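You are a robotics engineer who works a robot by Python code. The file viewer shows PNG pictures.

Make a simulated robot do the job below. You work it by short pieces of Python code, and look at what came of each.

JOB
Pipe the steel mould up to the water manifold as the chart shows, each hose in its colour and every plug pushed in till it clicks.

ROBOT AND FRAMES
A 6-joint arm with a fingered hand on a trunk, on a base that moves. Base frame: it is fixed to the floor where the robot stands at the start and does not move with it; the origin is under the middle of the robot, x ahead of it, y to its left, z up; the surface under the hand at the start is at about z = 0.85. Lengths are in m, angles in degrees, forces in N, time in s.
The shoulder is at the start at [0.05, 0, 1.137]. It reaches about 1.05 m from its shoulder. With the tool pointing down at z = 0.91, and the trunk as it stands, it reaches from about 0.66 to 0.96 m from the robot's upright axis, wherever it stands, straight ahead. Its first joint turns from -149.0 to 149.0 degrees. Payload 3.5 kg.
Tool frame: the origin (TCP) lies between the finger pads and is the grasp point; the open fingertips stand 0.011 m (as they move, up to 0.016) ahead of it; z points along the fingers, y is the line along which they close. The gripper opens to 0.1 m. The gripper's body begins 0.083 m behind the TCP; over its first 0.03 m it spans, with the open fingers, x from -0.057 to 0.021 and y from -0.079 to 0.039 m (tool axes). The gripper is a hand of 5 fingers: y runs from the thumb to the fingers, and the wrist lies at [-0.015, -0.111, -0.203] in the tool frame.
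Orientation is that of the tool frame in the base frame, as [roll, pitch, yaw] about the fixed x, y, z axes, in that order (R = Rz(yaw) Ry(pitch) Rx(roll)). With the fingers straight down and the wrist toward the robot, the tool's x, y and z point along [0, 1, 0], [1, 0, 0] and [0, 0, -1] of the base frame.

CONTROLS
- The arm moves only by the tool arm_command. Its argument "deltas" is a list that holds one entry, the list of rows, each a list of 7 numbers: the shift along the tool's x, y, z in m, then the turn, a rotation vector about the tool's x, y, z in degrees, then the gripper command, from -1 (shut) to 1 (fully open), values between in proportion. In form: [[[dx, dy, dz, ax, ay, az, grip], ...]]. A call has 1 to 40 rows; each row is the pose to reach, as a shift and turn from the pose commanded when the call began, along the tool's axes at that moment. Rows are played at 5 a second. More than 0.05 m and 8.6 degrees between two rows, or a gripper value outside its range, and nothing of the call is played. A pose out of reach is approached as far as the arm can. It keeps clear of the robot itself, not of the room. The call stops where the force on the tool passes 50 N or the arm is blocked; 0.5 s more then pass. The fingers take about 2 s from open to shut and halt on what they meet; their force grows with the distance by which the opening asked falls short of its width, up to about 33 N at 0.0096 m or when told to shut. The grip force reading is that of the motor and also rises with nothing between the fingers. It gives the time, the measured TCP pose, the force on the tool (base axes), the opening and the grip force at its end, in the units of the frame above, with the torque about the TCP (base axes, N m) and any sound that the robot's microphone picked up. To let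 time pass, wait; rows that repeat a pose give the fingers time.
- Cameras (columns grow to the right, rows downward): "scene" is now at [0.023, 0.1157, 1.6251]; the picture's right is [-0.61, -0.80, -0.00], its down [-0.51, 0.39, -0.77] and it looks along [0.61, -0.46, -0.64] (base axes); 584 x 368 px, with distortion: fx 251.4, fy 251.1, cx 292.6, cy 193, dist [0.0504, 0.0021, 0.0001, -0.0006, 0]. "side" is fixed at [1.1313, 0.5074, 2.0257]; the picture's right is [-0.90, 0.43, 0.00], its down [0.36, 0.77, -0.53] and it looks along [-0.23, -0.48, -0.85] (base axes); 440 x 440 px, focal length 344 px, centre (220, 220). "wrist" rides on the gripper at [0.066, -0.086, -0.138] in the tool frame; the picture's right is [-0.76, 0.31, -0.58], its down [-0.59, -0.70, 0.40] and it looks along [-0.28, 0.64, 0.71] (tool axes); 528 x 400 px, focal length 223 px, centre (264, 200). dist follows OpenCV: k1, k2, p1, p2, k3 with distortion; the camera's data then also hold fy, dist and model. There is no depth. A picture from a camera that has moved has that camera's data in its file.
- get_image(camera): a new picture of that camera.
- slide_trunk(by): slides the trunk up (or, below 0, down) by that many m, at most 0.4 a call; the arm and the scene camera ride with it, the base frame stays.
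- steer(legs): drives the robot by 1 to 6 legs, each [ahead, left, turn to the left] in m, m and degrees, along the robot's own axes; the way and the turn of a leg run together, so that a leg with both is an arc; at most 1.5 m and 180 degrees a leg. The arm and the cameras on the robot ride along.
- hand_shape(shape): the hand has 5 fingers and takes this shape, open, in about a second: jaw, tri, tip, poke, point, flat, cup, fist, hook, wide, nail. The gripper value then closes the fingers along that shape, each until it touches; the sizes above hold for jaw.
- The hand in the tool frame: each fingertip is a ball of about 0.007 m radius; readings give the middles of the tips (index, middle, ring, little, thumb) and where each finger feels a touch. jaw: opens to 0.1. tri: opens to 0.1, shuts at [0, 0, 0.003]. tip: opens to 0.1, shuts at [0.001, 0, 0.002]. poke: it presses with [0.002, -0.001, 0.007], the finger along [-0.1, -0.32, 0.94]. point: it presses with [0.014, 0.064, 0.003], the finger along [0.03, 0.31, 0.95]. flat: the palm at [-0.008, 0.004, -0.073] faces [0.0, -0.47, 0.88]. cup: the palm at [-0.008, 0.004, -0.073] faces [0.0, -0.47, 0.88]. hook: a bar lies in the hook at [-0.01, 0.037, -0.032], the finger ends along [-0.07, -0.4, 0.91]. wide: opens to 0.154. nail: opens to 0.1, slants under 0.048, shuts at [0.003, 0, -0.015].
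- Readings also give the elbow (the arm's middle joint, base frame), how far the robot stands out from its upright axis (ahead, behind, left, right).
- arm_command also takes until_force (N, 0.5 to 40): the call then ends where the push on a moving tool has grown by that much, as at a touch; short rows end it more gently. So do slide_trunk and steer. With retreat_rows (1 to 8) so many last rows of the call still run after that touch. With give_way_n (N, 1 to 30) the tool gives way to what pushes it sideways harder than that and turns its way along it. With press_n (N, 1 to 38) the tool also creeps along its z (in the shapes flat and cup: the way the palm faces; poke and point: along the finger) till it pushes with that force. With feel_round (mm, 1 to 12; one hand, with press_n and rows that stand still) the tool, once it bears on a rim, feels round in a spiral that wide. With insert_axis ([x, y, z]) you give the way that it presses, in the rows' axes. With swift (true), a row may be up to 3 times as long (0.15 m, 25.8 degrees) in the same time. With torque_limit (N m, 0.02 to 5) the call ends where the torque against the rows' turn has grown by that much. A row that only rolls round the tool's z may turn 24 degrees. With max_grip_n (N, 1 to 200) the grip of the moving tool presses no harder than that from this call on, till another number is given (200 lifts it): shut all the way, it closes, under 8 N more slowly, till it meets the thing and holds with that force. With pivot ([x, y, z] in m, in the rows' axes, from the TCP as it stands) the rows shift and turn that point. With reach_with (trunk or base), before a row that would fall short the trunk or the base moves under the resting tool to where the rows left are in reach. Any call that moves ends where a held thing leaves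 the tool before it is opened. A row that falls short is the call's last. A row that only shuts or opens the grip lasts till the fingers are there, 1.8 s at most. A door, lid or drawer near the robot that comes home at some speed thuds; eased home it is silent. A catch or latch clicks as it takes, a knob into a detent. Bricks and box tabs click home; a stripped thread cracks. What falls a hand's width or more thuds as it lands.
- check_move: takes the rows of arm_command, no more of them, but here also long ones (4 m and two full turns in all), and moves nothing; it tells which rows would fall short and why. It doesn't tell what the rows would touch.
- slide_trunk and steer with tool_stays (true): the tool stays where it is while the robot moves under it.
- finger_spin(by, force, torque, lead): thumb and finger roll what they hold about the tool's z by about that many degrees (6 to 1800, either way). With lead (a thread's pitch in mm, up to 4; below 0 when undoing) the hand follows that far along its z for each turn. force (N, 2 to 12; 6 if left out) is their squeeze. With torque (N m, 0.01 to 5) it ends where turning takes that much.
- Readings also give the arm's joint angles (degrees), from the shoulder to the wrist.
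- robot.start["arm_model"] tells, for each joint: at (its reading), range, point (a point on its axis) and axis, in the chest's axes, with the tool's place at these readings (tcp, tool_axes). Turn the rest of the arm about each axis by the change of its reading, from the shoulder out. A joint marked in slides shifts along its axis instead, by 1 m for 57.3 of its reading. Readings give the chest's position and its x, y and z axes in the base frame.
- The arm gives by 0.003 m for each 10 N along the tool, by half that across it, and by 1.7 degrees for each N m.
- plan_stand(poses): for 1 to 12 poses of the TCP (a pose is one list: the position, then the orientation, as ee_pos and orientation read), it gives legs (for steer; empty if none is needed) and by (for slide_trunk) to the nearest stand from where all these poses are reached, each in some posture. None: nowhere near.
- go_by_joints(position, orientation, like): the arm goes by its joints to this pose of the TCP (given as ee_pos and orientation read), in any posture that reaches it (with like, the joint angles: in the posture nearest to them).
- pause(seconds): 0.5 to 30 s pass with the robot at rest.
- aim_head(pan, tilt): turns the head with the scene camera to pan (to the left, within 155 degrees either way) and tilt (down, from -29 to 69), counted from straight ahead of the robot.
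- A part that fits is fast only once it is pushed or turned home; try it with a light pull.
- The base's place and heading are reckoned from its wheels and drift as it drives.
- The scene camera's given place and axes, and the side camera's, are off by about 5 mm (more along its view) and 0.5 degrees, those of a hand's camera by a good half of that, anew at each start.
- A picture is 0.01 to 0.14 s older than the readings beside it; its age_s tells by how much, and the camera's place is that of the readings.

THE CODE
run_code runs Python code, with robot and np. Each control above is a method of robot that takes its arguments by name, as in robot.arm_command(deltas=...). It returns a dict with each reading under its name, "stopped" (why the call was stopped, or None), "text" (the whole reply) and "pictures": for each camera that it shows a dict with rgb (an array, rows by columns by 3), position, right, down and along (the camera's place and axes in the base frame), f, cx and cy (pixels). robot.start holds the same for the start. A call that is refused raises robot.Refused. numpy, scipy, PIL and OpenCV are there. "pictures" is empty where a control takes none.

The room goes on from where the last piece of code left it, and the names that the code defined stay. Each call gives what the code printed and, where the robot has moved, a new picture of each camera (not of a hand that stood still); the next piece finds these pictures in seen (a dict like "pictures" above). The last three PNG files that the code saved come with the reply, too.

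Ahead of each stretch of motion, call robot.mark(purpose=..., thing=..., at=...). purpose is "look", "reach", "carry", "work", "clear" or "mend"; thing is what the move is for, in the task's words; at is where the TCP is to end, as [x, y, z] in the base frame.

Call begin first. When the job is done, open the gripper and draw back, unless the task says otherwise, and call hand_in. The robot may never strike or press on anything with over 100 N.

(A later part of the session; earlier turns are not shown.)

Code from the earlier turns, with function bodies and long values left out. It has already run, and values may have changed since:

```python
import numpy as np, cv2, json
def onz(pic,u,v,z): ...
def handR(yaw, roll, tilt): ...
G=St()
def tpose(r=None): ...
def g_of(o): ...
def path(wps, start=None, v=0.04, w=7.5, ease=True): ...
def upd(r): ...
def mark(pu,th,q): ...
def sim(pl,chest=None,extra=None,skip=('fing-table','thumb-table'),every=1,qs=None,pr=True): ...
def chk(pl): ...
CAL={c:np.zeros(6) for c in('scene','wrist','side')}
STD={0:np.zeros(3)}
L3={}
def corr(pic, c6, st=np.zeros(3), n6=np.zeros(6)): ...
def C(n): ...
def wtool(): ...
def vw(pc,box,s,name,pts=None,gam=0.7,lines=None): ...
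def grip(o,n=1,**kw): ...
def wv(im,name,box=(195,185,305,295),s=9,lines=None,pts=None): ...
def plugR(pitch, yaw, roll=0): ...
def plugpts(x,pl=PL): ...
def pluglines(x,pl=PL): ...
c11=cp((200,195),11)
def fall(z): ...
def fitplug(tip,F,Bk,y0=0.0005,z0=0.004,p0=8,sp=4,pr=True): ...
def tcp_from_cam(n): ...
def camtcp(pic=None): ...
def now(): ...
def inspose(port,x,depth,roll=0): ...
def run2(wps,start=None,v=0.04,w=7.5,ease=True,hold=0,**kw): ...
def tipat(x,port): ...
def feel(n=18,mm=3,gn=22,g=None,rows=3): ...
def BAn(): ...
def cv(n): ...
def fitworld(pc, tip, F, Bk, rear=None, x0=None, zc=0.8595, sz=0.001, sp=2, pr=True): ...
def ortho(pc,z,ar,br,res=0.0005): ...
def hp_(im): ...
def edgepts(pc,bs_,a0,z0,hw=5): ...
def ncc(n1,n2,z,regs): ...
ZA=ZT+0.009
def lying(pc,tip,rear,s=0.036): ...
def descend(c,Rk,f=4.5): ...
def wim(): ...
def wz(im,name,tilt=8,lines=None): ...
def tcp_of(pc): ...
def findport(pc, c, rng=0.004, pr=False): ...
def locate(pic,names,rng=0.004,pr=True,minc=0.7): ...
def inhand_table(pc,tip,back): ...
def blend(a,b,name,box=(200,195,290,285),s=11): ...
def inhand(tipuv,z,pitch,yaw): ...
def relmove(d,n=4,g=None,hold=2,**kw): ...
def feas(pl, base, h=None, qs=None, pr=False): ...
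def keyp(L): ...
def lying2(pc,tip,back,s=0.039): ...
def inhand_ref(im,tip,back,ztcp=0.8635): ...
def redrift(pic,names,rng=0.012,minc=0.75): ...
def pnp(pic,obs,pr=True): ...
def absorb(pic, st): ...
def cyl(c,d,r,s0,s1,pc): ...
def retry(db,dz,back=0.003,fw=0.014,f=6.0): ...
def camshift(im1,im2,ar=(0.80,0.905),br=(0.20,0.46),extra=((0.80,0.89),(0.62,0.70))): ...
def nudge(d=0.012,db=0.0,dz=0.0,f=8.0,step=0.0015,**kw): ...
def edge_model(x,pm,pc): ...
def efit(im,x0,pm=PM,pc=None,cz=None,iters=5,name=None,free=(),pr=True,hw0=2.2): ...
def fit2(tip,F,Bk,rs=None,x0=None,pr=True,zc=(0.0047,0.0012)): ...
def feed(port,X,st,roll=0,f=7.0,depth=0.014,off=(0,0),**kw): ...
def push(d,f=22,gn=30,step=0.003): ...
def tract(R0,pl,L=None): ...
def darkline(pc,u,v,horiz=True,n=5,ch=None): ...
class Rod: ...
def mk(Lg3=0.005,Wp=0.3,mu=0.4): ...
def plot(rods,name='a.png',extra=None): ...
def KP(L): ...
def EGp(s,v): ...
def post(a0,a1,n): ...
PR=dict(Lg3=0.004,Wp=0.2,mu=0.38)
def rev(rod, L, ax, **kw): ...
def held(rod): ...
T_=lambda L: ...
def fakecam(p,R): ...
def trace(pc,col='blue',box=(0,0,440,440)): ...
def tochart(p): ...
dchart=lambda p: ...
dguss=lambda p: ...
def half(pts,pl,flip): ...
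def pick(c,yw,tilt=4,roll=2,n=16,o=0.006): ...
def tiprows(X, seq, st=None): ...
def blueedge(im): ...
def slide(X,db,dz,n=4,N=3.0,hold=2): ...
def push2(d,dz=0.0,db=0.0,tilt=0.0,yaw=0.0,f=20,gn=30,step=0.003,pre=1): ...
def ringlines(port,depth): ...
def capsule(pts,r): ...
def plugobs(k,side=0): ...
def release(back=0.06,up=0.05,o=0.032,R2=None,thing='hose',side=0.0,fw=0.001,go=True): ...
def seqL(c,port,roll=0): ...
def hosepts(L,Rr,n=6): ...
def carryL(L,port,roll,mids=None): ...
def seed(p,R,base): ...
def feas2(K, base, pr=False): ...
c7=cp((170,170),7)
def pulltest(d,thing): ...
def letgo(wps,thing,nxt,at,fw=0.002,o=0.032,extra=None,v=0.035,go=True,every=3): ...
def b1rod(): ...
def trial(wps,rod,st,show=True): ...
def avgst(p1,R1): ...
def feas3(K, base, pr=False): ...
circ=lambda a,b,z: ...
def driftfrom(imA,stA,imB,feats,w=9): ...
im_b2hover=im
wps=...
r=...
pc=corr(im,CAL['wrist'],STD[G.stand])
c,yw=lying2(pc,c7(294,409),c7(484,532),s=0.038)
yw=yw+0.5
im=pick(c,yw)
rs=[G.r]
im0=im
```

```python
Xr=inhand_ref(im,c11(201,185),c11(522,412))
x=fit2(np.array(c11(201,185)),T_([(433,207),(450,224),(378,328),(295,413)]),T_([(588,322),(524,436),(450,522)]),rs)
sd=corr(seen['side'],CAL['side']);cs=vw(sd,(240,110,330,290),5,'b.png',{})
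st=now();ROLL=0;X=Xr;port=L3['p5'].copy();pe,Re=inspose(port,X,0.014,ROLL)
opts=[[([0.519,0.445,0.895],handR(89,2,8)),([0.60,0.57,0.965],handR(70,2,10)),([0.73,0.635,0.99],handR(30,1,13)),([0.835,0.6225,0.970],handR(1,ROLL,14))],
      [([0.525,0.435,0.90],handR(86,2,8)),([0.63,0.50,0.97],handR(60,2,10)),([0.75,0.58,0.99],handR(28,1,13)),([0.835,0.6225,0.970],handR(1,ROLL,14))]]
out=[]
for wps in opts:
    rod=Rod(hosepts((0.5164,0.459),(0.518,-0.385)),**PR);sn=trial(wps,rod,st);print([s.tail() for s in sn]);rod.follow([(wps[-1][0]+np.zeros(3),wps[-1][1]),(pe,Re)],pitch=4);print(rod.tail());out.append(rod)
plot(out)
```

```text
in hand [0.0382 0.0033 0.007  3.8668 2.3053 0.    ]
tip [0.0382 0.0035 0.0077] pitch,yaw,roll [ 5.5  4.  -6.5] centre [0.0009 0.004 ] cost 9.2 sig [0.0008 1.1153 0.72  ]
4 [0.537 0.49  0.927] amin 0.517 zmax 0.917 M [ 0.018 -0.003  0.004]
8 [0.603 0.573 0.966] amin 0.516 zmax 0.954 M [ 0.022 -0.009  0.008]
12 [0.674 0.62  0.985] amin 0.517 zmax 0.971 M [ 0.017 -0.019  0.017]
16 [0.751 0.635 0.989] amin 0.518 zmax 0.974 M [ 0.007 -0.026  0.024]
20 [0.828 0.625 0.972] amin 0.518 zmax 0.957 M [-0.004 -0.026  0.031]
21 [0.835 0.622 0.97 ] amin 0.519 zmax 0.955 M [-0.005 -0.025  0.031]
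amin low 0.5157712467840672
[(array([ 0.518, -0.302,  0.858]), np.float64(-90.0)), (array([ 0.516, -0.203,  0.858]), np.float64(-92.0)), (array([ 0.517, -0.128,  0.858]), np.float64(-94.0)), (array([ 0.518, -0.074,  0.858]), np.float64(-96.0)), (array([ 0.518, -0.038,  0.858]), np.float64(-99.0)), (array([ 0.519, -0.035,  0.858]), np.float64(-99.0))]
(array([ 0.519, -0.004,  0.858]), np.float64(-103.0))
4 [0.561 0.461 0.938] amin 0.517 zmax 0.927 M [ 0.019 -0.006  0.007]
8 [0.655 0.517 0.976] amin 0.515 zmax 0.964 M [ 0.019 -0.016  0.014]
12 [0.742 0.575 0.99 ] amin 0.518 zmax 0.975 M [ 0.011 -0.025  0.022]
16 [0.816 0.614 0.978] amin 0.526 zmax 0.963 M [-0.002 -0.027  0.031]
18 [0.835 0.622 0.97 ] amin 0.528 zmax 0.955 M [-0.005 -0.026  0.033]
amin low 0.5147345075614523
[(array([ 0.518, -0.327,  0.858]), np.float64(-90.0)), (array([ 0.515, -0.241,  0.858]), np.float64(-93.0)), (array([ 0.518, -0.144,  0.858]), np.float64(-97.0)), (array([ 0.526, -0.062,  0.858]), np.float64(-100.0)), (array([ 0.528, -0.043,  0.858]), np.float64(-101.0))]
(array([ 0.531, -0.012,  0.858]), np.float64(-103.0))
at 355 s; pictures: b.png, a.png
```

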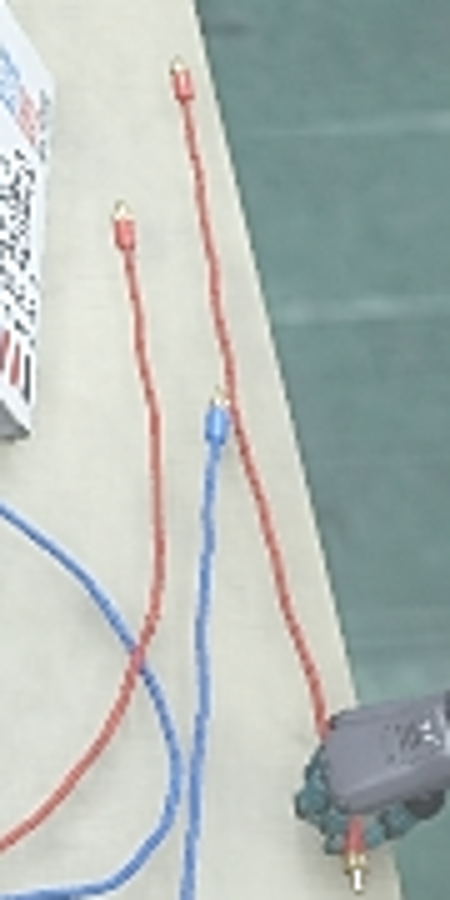

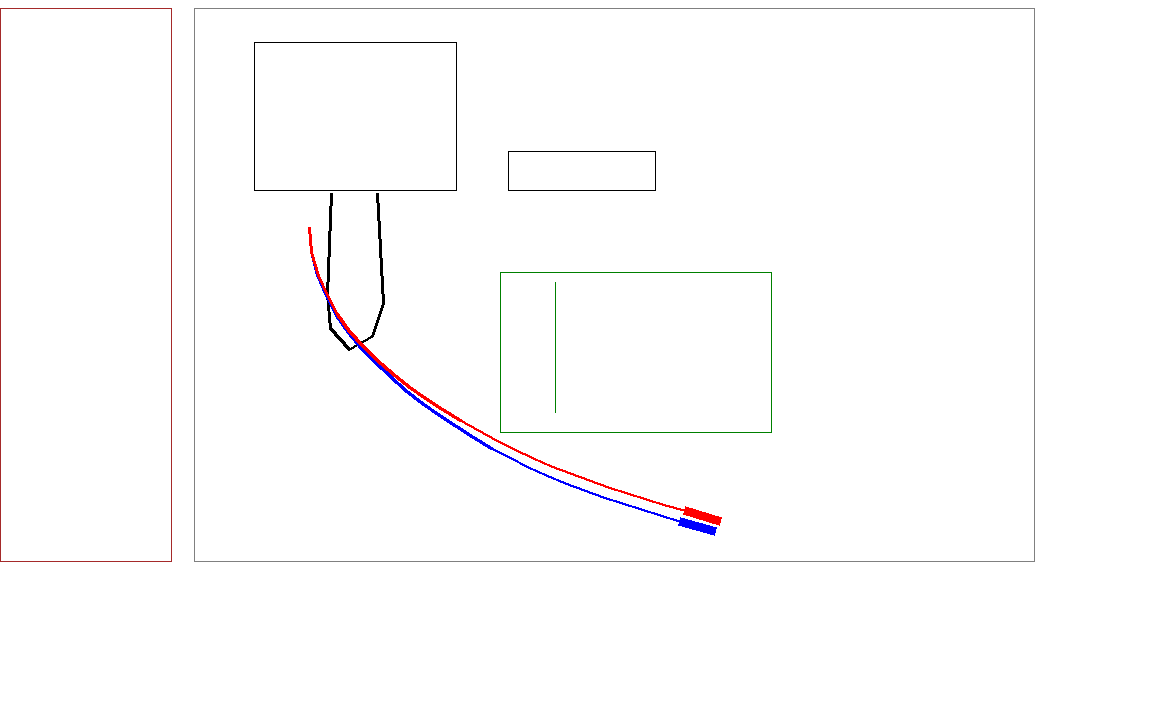

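```python
wps=[([0.521,0.44,0.897],handR(88,2,8)),([0.61,0.545,0.968],handR(66,2,11)),([0.735,0.615,0.99],handR(30,1,14)),([0.835,0.6235,0.970],handR(3,ROLL,14))]
pl=path(wps,start=st,v=0.03,w=6);sim(pl+[(pe,Re,0)],every=4,extra={'p1':plugobs('p1')});ok=chk(pl+[(pe,Re,0),(pe+[0.012,0,0],Re,0)])
if ok:
    mark('carry','second red hose plug to port 5',pe);r=run2(wps,start=st,v=0.03,w=6,hold=2);rs=[r];im=wim();wz(im,'a.png',tilt=5);blend(im0,im,'b.png')
```

```text
0 [0.517 0.427 0.877] [ 91.  78.  11.  40. -72. -78.] 0.0 [('palm-table', 0.0789), ('wrist-table', 0.1274)]
4 [0.566 0.504 0.947] [ 84.  83.   6.  38. -66. -55.] 0.0 [('palm-table', 0.1456), ('wrist-table', 0.1952)]
8 [0.644 0.571 0.978] [ 72.  86.   4.  25. -52. -21.] 0.0 [('palm-table', 0.1738), ('fing-p1', 0.1748)]
12 [0.726 0.613 0.99 ] [ 58.  87.   4.  -3. -47.  27.] 0.0 [('thumb-p1', 0.1285), ('fing-p1', 0.1294)]
16 [0.811 0.623 0.978] [ 48.  86.   9. -27. -56.  68.] 0.0 [('thumb-p1', 0.0792), ('fing-p1', 0.0923)]
19 [0.899 0.624 0.97 ] [ 43.  87.  15. -34. -71.  75.] 0.0 [('fing-mould', 0.0074), ('thumb-mould', 0.0077)]
worst [('fing-mould', 0.0074), ('thumb-mould', 0.0077), ('palm-mould', 0.0133), ('thumb-p1', 0.0542), ('wrist-mould', 0.0654)]
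every row is in reach
t 359.5 stop None TCP(table) [0.8362 0.6236 0.9707] yaw/roll/tilt [ 2.8  0.1 14. ] F [ 0.3 -0.3 -1.1] open 0.0131 gf 16.7 q [46.0, 85.9, 0.0, 10.3, -31.1, -59.8, 76.8]
   mean force [0.56, 0.3, -0.49]
   touch [[0.0054, 0.0103, 0.0036], [-0.0109, 0.0084, 0.0029], None, None, [-0.0001, -0.0085, 0.0034]]
   joints allow a turn about the tool's z of [90.0, -180.0]
at 360 s; pictures: scene, wrist, side, a.png, b.png
```

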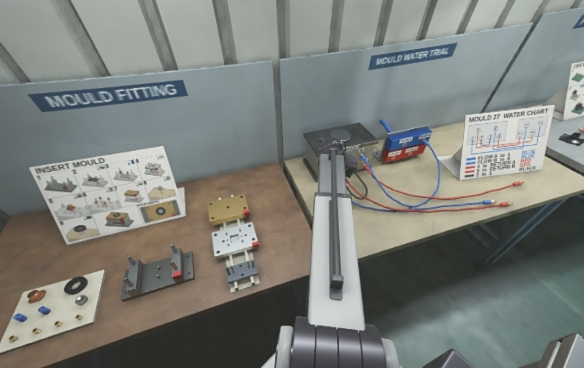

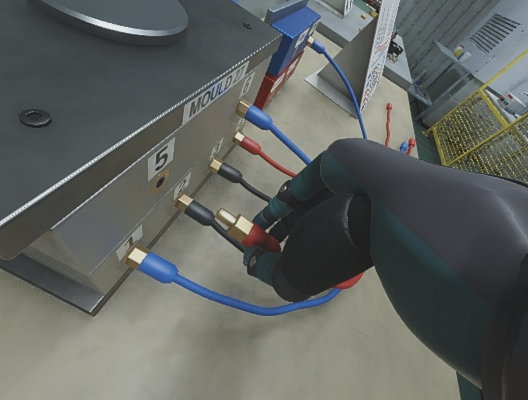

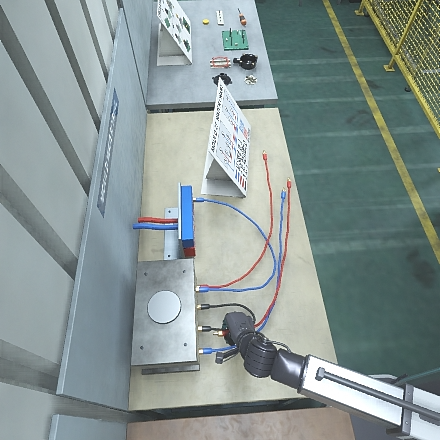

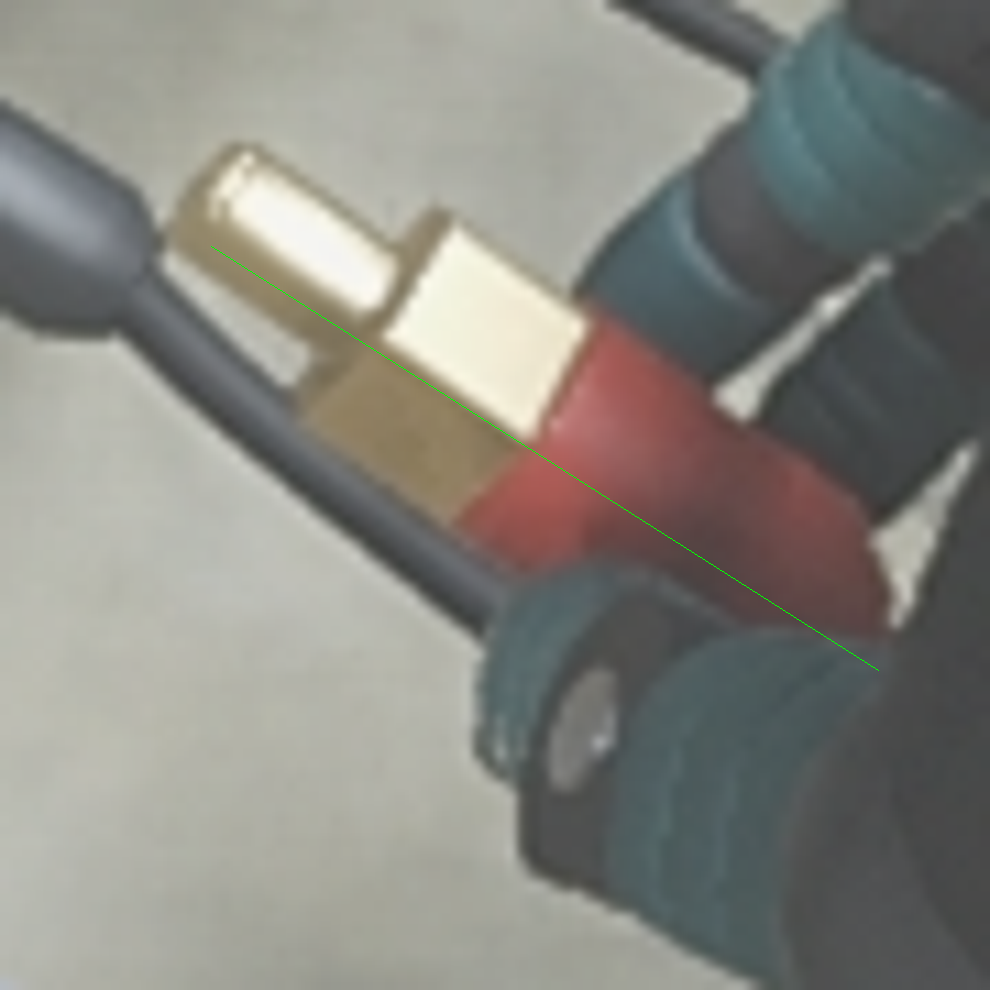

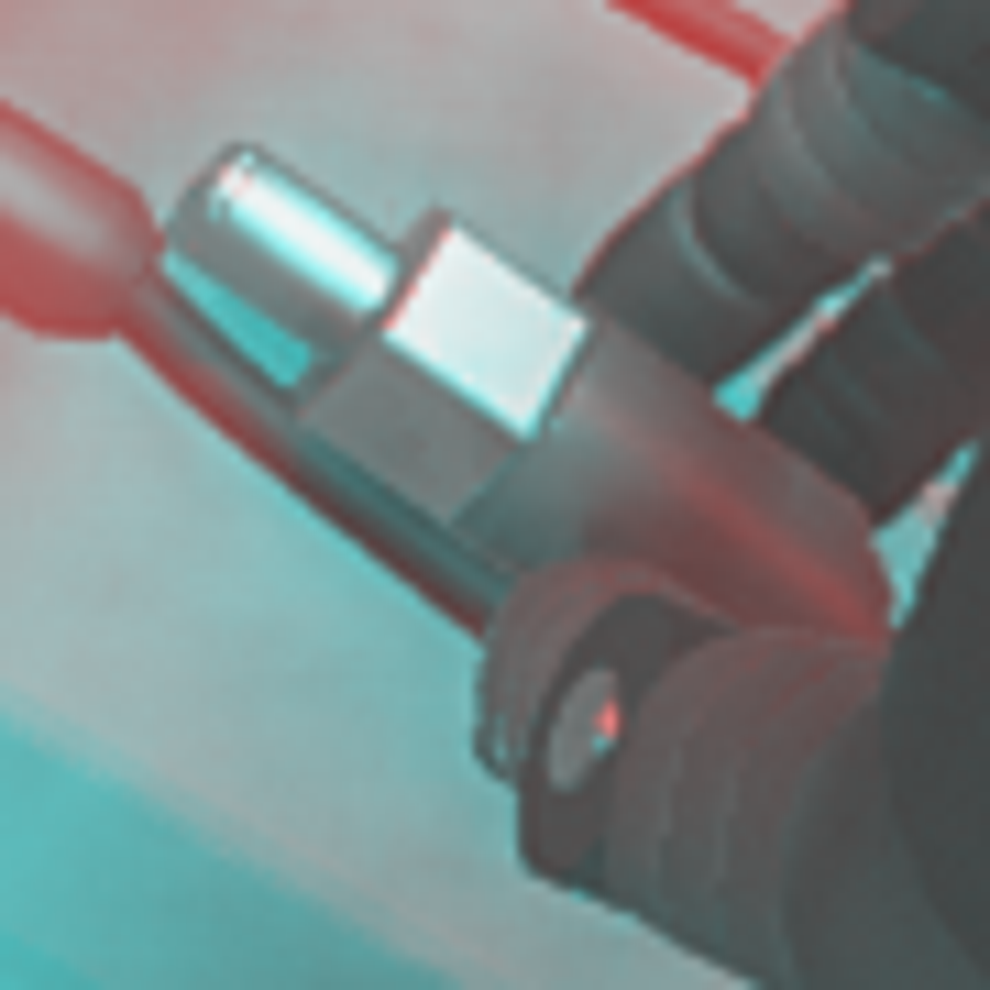

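```python
x=fit2(np.array(c11(202,187)),T_([(437,208),(454,226),(384,333),(296,412)]),T_([(590,323),(528,440),(452,526)]),rs,zc=(0.0040,0.0010))
pc=locate(im,['p5'],minc=0.6);print(tcp_of(pc)[0],now()[0],tpose()[0])
ln=[]
for k in('p1','p2','p3','p4','p6'): ln+=ringlines(L3[k],0.0135)[:2]
cv=vw(pc,(115,90,285,295),5,'a.png',{k:L3[k] for k in('p5',)},lines=ln)
```

```text
tip [0.0382 0.0032 0.007 ] pitch,yaw,roll [ 4.6  3.8 -6.4] centre [0.0007 0.0039] cost 11.0 sig [0.0008 1.119  0.7241]
port [0.924 0.622 0.966] shift [ 2.31 -1.02] ncc 0.96
pnp shift mm [-1.3  0.7 -0.6] deg [-0.01 -0.03 -0.01] res [-0.1  0. ]
[0.8368 0.6237 0.9695] [0.836  0.6223 0.97  ] [0.8362 0.6236 0.9707]
at 360 s; pictures: a.png
```

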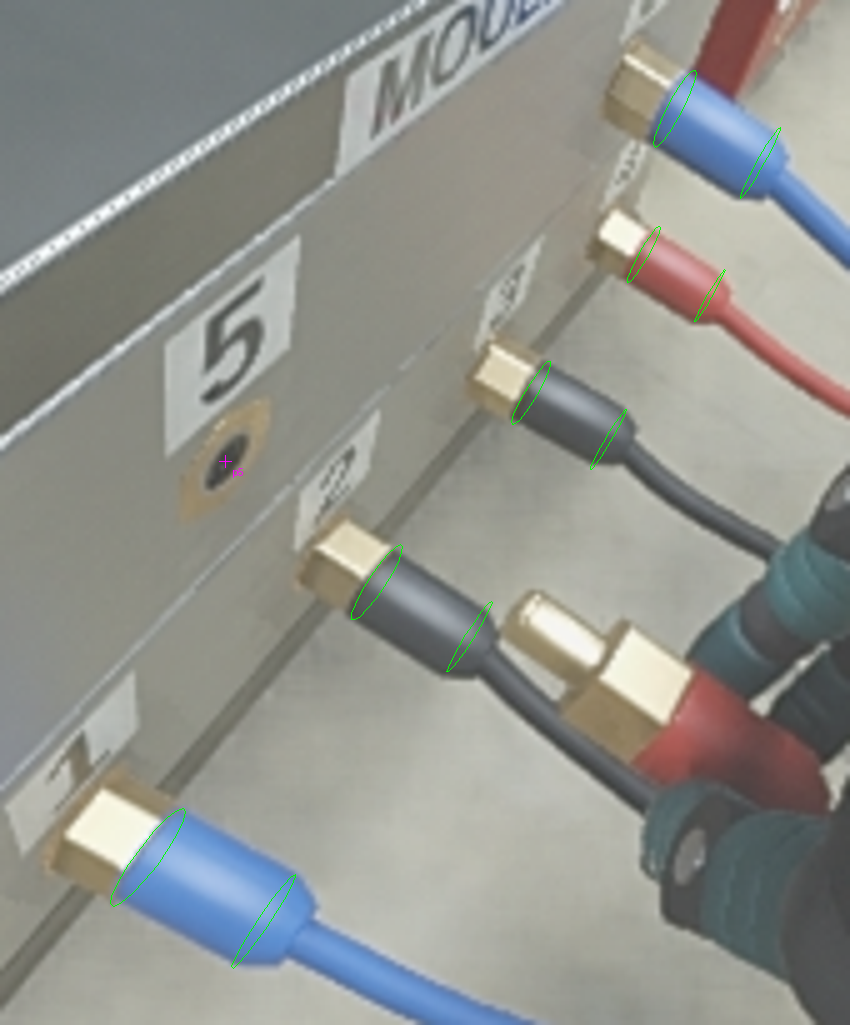

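```python
X=inhand(c11(202,187),0.0066,3.4,2.4)
dcam=tcp_of(pc)[0]-now()[0];ray_=L3['p5']-pc['position'];ray_/=np.linalg.norm(ray_);port=L3['p5']-dcam+0.0022*ray_;print(ray_,port)
p1,R1=inspose(port,X,-0.011,ROLL);st=now()
pe,Re=inspose(port,X,0.015,ROLL);full=path([(p1,R1),(pe,Re)],start=st,v=0.012,w=4);sim(full,pr=False);chk(full+[(pe+[0.011,0,0],Re,G.grip)])
im1=im
r=run2([(p1,R1)],start=st,v=0.012,w=4,hold=2);rs=[r];tipat(X,port);im=wim();blend(im1,im,'b.png')
```

```text
in hand [0.0382 0.003  0.0066 3.4    2.4    0.    ]
[ 0.3363 -0.4836 -0.8081] [0.9238 0.6197 0.9646]
worst [('fing-mould', 0.0063), ('thumb-mould', 0.0067), ('palm-mould', 0.0112), ('wrist-mould', 0.0635), ('cam-mould', 0.0833)]
every row is in reach
t 361.2 stop None TCP(table) [0.8725 0.621  0.9692] yaw/roll/tilt [ 2.3 -0.   3.3] F [-0.9 -0.2  0.2] open 0.0131 gf 15.8 q [43.5, 86.9, 0.0, 14.2, -34.1, -70.5, 73.7]
   mean force [0.05, 0.16, -0.15]
   touch [[0.0064, 0.0105, 0.0029], [-0.0107, 0.0093, 0.0032], None, None, [0.0002, -0.008, 0.0033]]
   joints allow a turn about the tool's z of [40.0, -150.0]
tip-port (mm) [-12.6   0.4   0.5] axis [ 1.     0.001 -0.   ]
at 361 s; pictures: scene, wrist, side, b.png
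```

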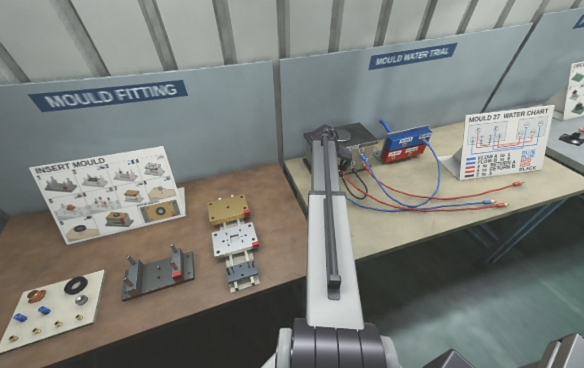

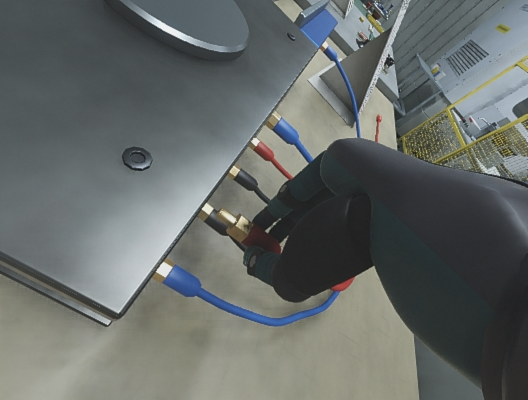

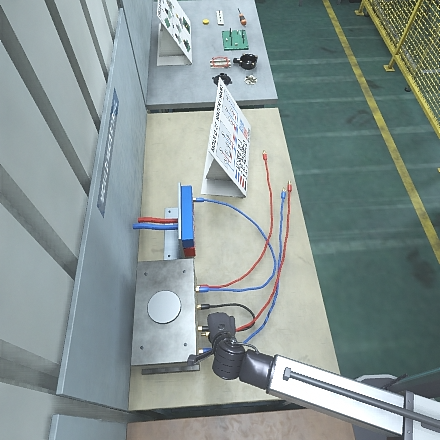

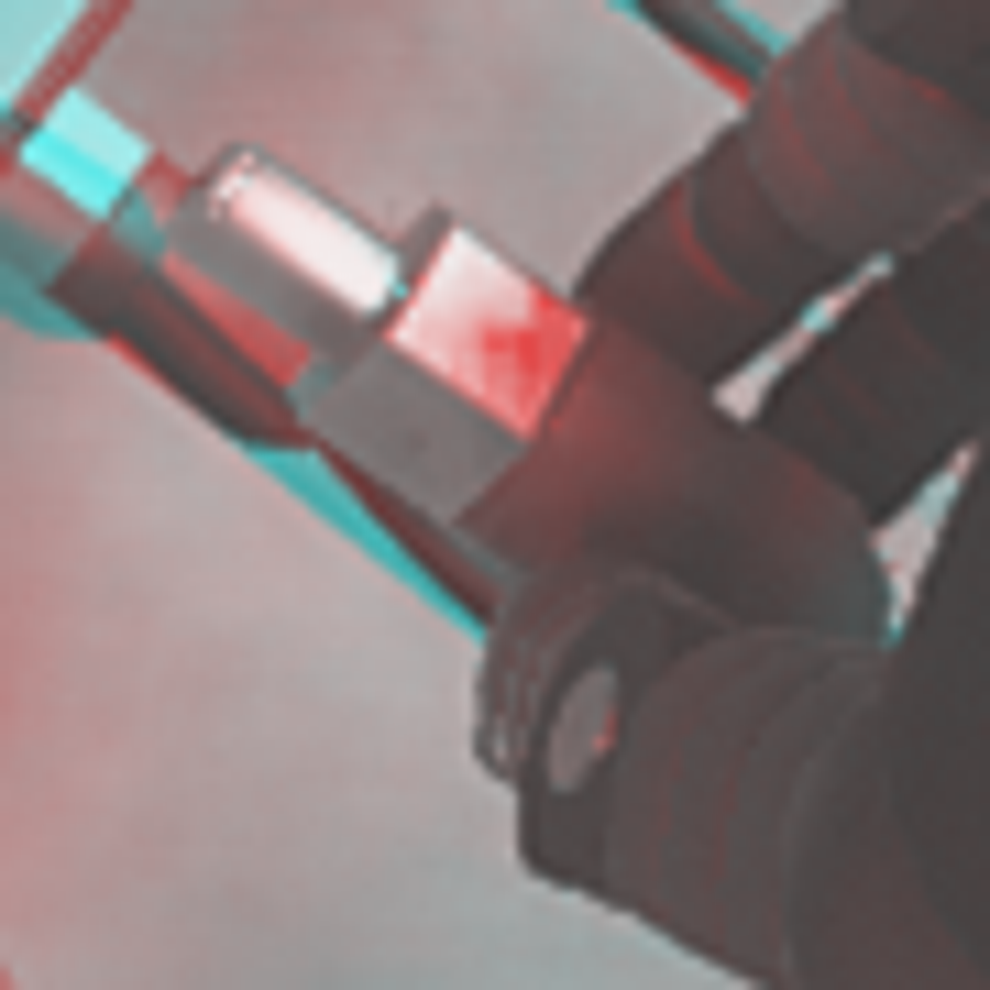

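```python
mark('work','second red hose plug into port 5',inspose(port,X,0.014,ROLL)[0])
im1=im;r=feed(port,X,avgst(p1,R1),roll=ROLL,f=5.0,depth=0.012);im=wim();blend(im1,im,'b.png')
```

```text
t 363.1 stop stopped in row 7: the force on the tool changed by as much as was asked; the commanded pose now lies on the row's line, as far along as the tool got TCP(table) [0.8846 0.6206 0.9688] yaw/roll/tilt [ 2.3 -0.   3.3] F [-1.7 -0.9 -0.9] open 0.0127 gf 16.0 q [43.2, 86.9, 0.0, 14.9, -34.1, -70.7, 73.9]
   touch [[0.005, 0.0096, 0.0017], [-0.0113, 0.01, 0.0025], None, None, [0.0, -0.0082, 0.0031]]
   joints allow a turn about the tool's z of [40.0, -140.0]
   stopped in row 7 the force on the tool changed by as much as was asked; the commanded pose now lies on the row's line, as far along as the tool got
rows 9
tip-port (mm) [-0.6  0.3  0.7] axis [ 1.    -0.002 -0.   ]
at 363 s; pictures: scene, wrist, side, b.png
```

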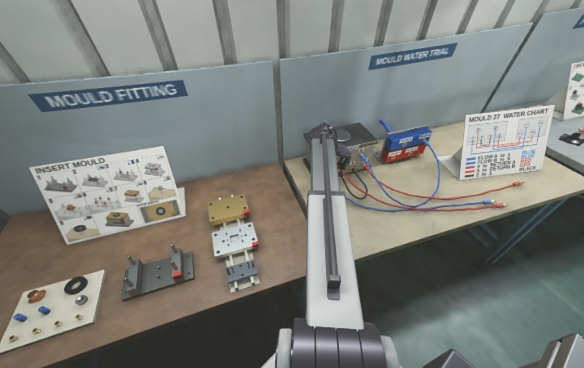

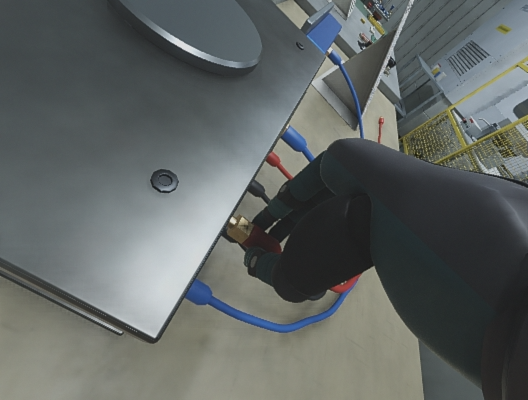

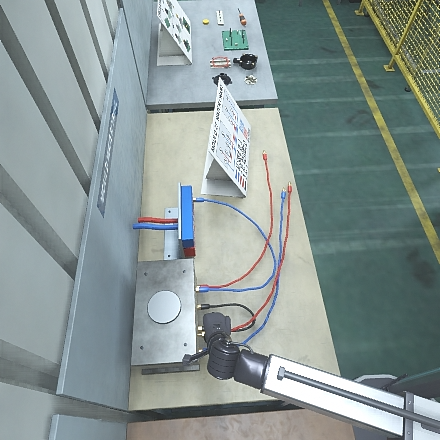

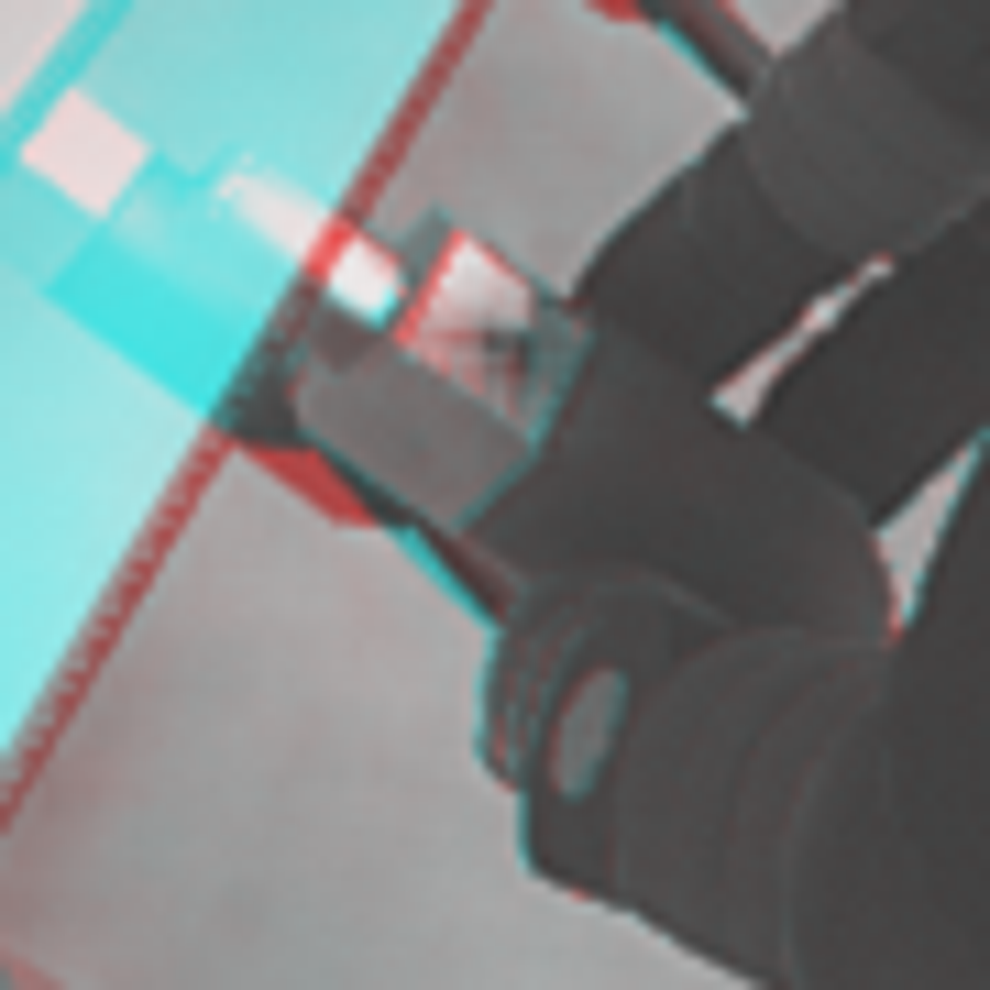

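```python
im1=im;r=slide(X,-1.4,-2.4,n=4,N=3.5);im=wim();blend(im1,im,'b.png')
```

```text
t 364.4 stop None TCP(table) [0.8856 0.6195 0.9681] yaw/roll/tilt [ 2.3 -0.   3.3] F [ 0.4  0.8 -0.9] open 0.0127 gf 16.3 q [43.3, 86.8, 0.0, 15.0, -34.1, -70.5, 73.9]
   mean force [-1.08, 0.68, -0.65]
   touch [[0.0057, 0.0101, 0.0026], [-0.0117, 0.0103, 0.0044], None, None, [-0.0001, -0.0079, 0.0025]]
   joints allow a turn about the tool's z of [40.0, -140.0]
tip-port (mm) [ 1.1 -2.5 -1.2] axis [ 1.    -0.001  0.001]
, tilt: [-40.0, 45.1]
at 364 s; pictures: scene, wrist, side, b.png
```

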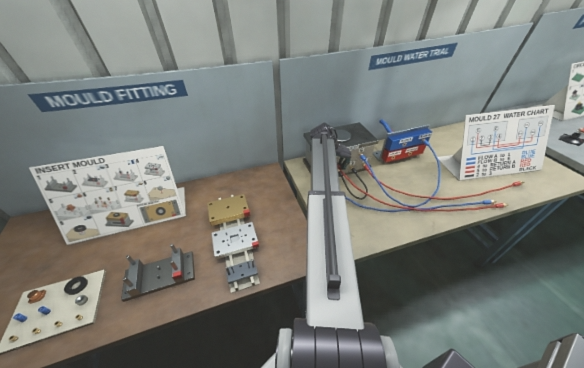

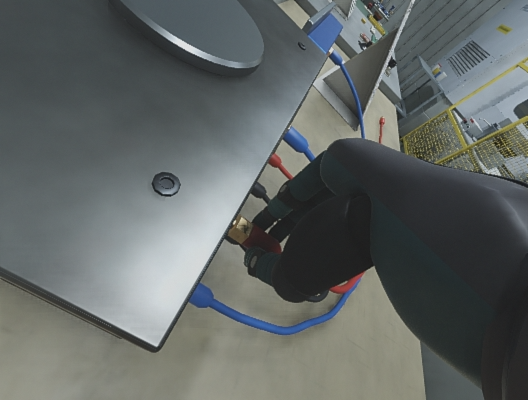

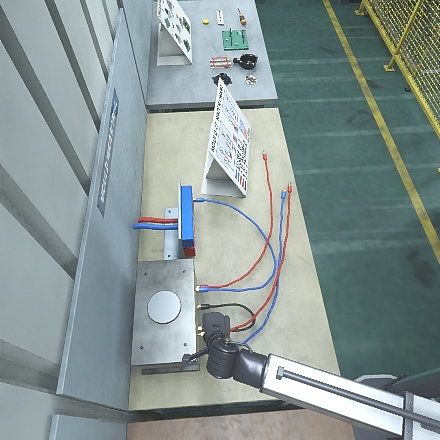

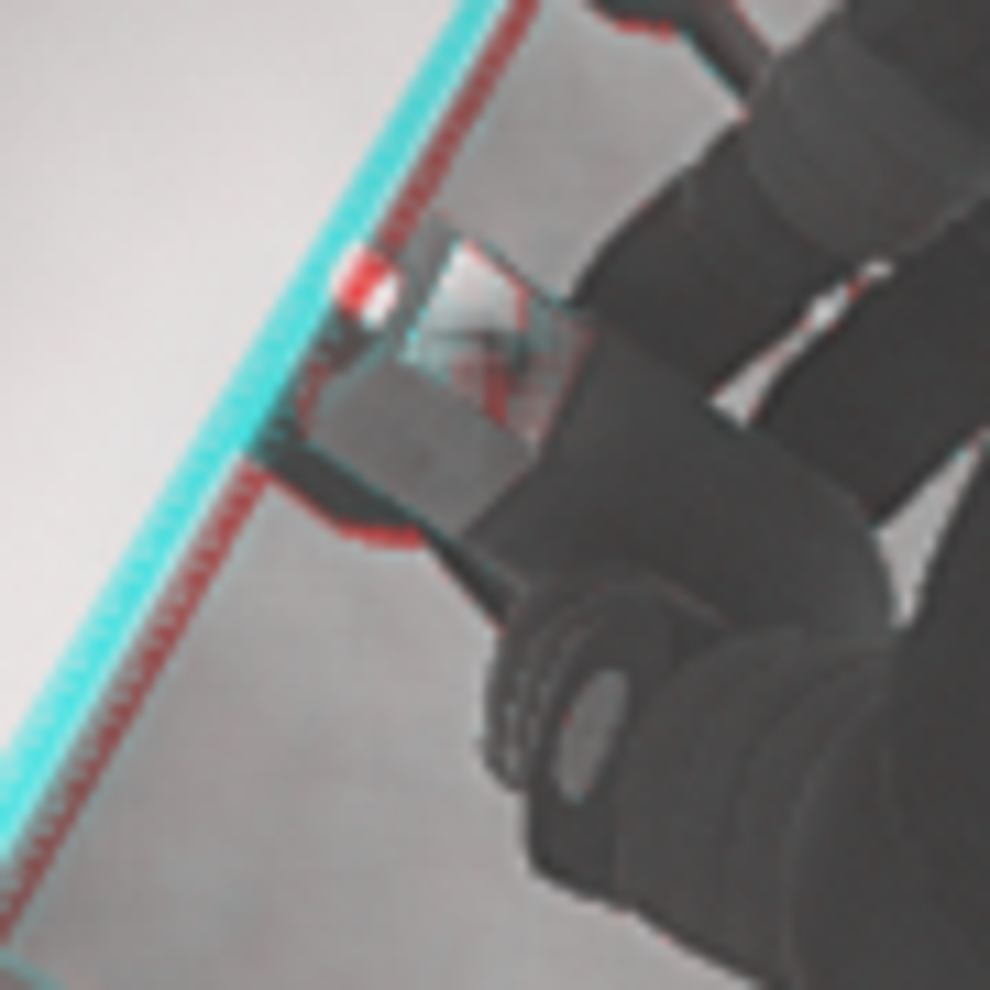

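```python
im1=im
r=robot.arm_command(deltas=[tiprows(X,[(2,0.3,0),(4.5,0.4,0),(7,0.4,0),(9.5,0.4,0)])],until_force=5.0);upd(r);tipat(X,port);im=wim();blend(im1,im,'b.png')
```

```text
t 365.7 stop stopped in row 4: the force on the tool changed by as much as was asked; the commanded pose now lies on the row's line, as far along as the tool got TCP(table) [0.8902 0.6184 0.9683] yaw/roll/tilt [ 2.3 -0.   3.3] F [ 2.   0.6 -1.4] open 0.0127 gf 15.4 q [43.2, 86.9, 0.0, 15.2, -34.2, -70.7, 74.0]
   touch [[0.0061, 0.0103, 0.0032], [-0.011, 0.0094, 0.0039], None, None, [0.0001, -0.0076, 0.0033]]
   joints allow a turn about the tool's z of [30.0, -140.0]
   stopped in row 4 the force on the tool changed by as much as was asked; the commanded pose now lies on the row's line, as far along as the tool got
tip-port (mm) [ 6.2 -2.2 -1.3] axis [ 1.    -0.    -0.001]
at 366 s; pictures: scene, wrist, side, b.png
```

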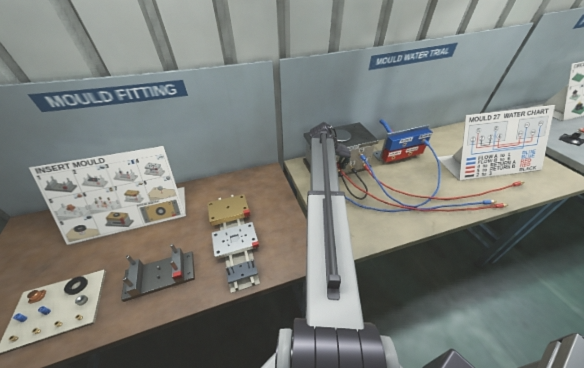

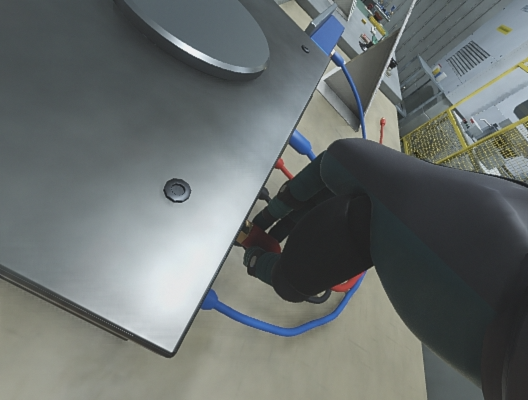

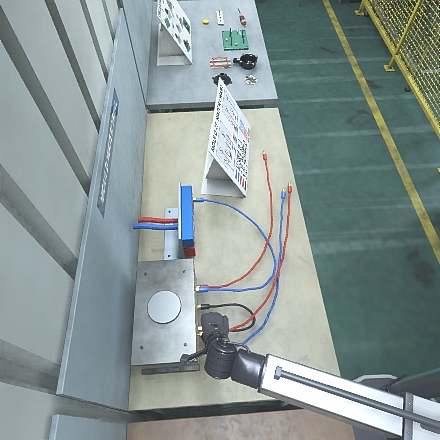

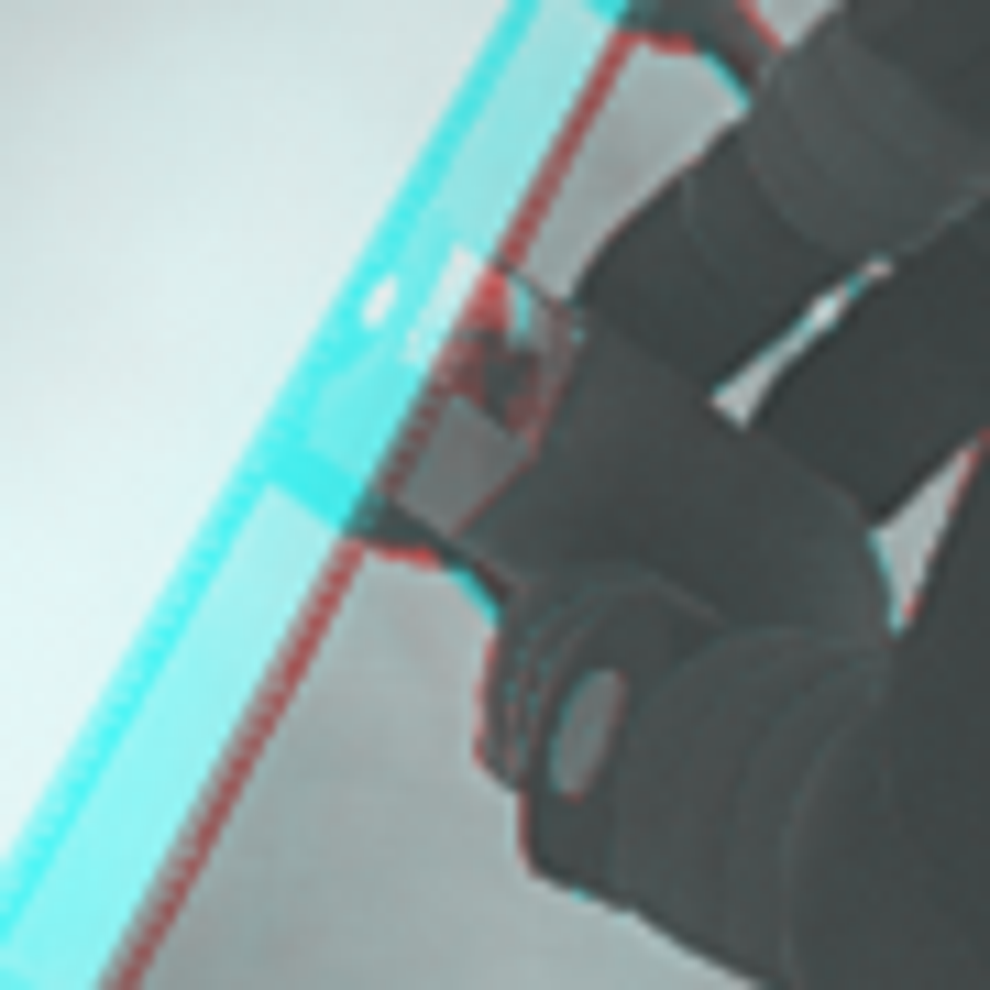

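```python
G.grip=g_of(0.001)
r=push2(0.018,-0.0002,0.0002,f=28,step=0.0022,pre=2)
if 'snap' in r['text']:
    F=-(np.array(r['force'])@G.RT)[0];r=pulltest(0.0004*F+0.0047,'second red hose plug at port 5')
```

```text
t 368.1 stop None TCP(table) [0.901  0.6185 0.9681] yaw/roll/tilt [ 2.1 -0.1  2.9] F [-21.4   0.3   2. ] open 0.0076 gf 30.6 q [42.8, 86.8, 0.0, 15.9, -34.5, -71.5, 74.4]
   touch [[0.0063, 0.01, 0.0026], [-0.0102, 0.0088, 0.0044], None, None, [-0.0008, -0.0083, 0.0029]]
   joints allow a turn about the tool's z of [30.0, -130.0]
   heard snap
tip-port (mm) [14.5 -1.  -0.6] axis [ 1.    -0.007 -0.009]
t 369.6 stop None TCP(table) [0.8968 0.6202 0.967 ] yaw/roll/tilt [ 2.4 -0.1  3.5] F [6.3 0.9 0.4] open 0.0075 gf 30.4 q [43.0, 86.9, 0.0, 15.4, -34.2, -70.6, 74.2]
   mean force [5.49, -2.2, 0.95]
   touch [[0.007, 0.0096, 0.0025], [-0.0088, 0.0092, 0.0033], None, None, [0.0013, -0.0084, 0.0036]]
   joints allow a turn about the tool's z of [30.0, -140.0]
mean F [ 5.9 -0.   0.9]
tip-port (mm) [12.  -0.7 -2.1] axis [1.    0.    0.004]
at 370 s; pictures: scene, wrist, side
```

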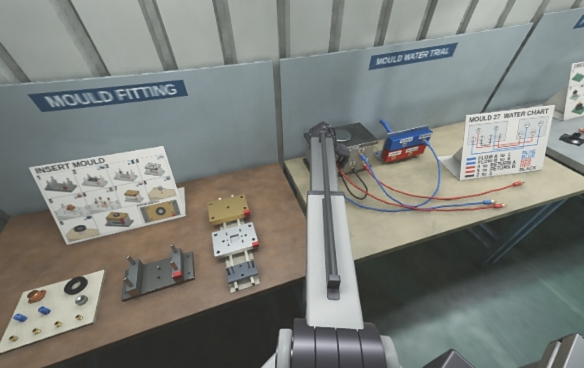

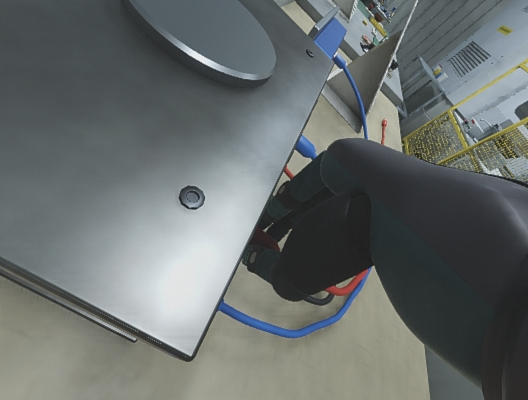

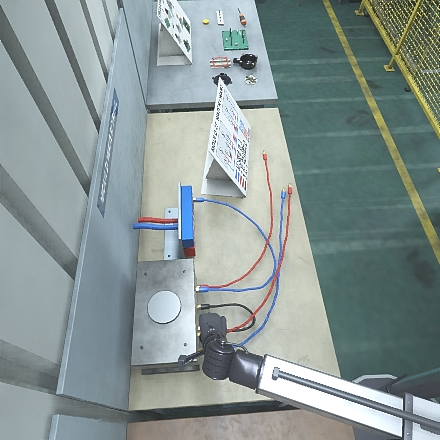

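```python
sd=corr(seen['side'],CAL['side']);cs=vw(sd,(240,140,320,260),8,'a.png',{})
sc=corr(seen['scene'],CAL['scene'],STD[G.stand]);cs2=vw(sc,(420,160,560,230),8,'b.png',{})
```

```text
at 370 s; pictures: a.png, b.png
```

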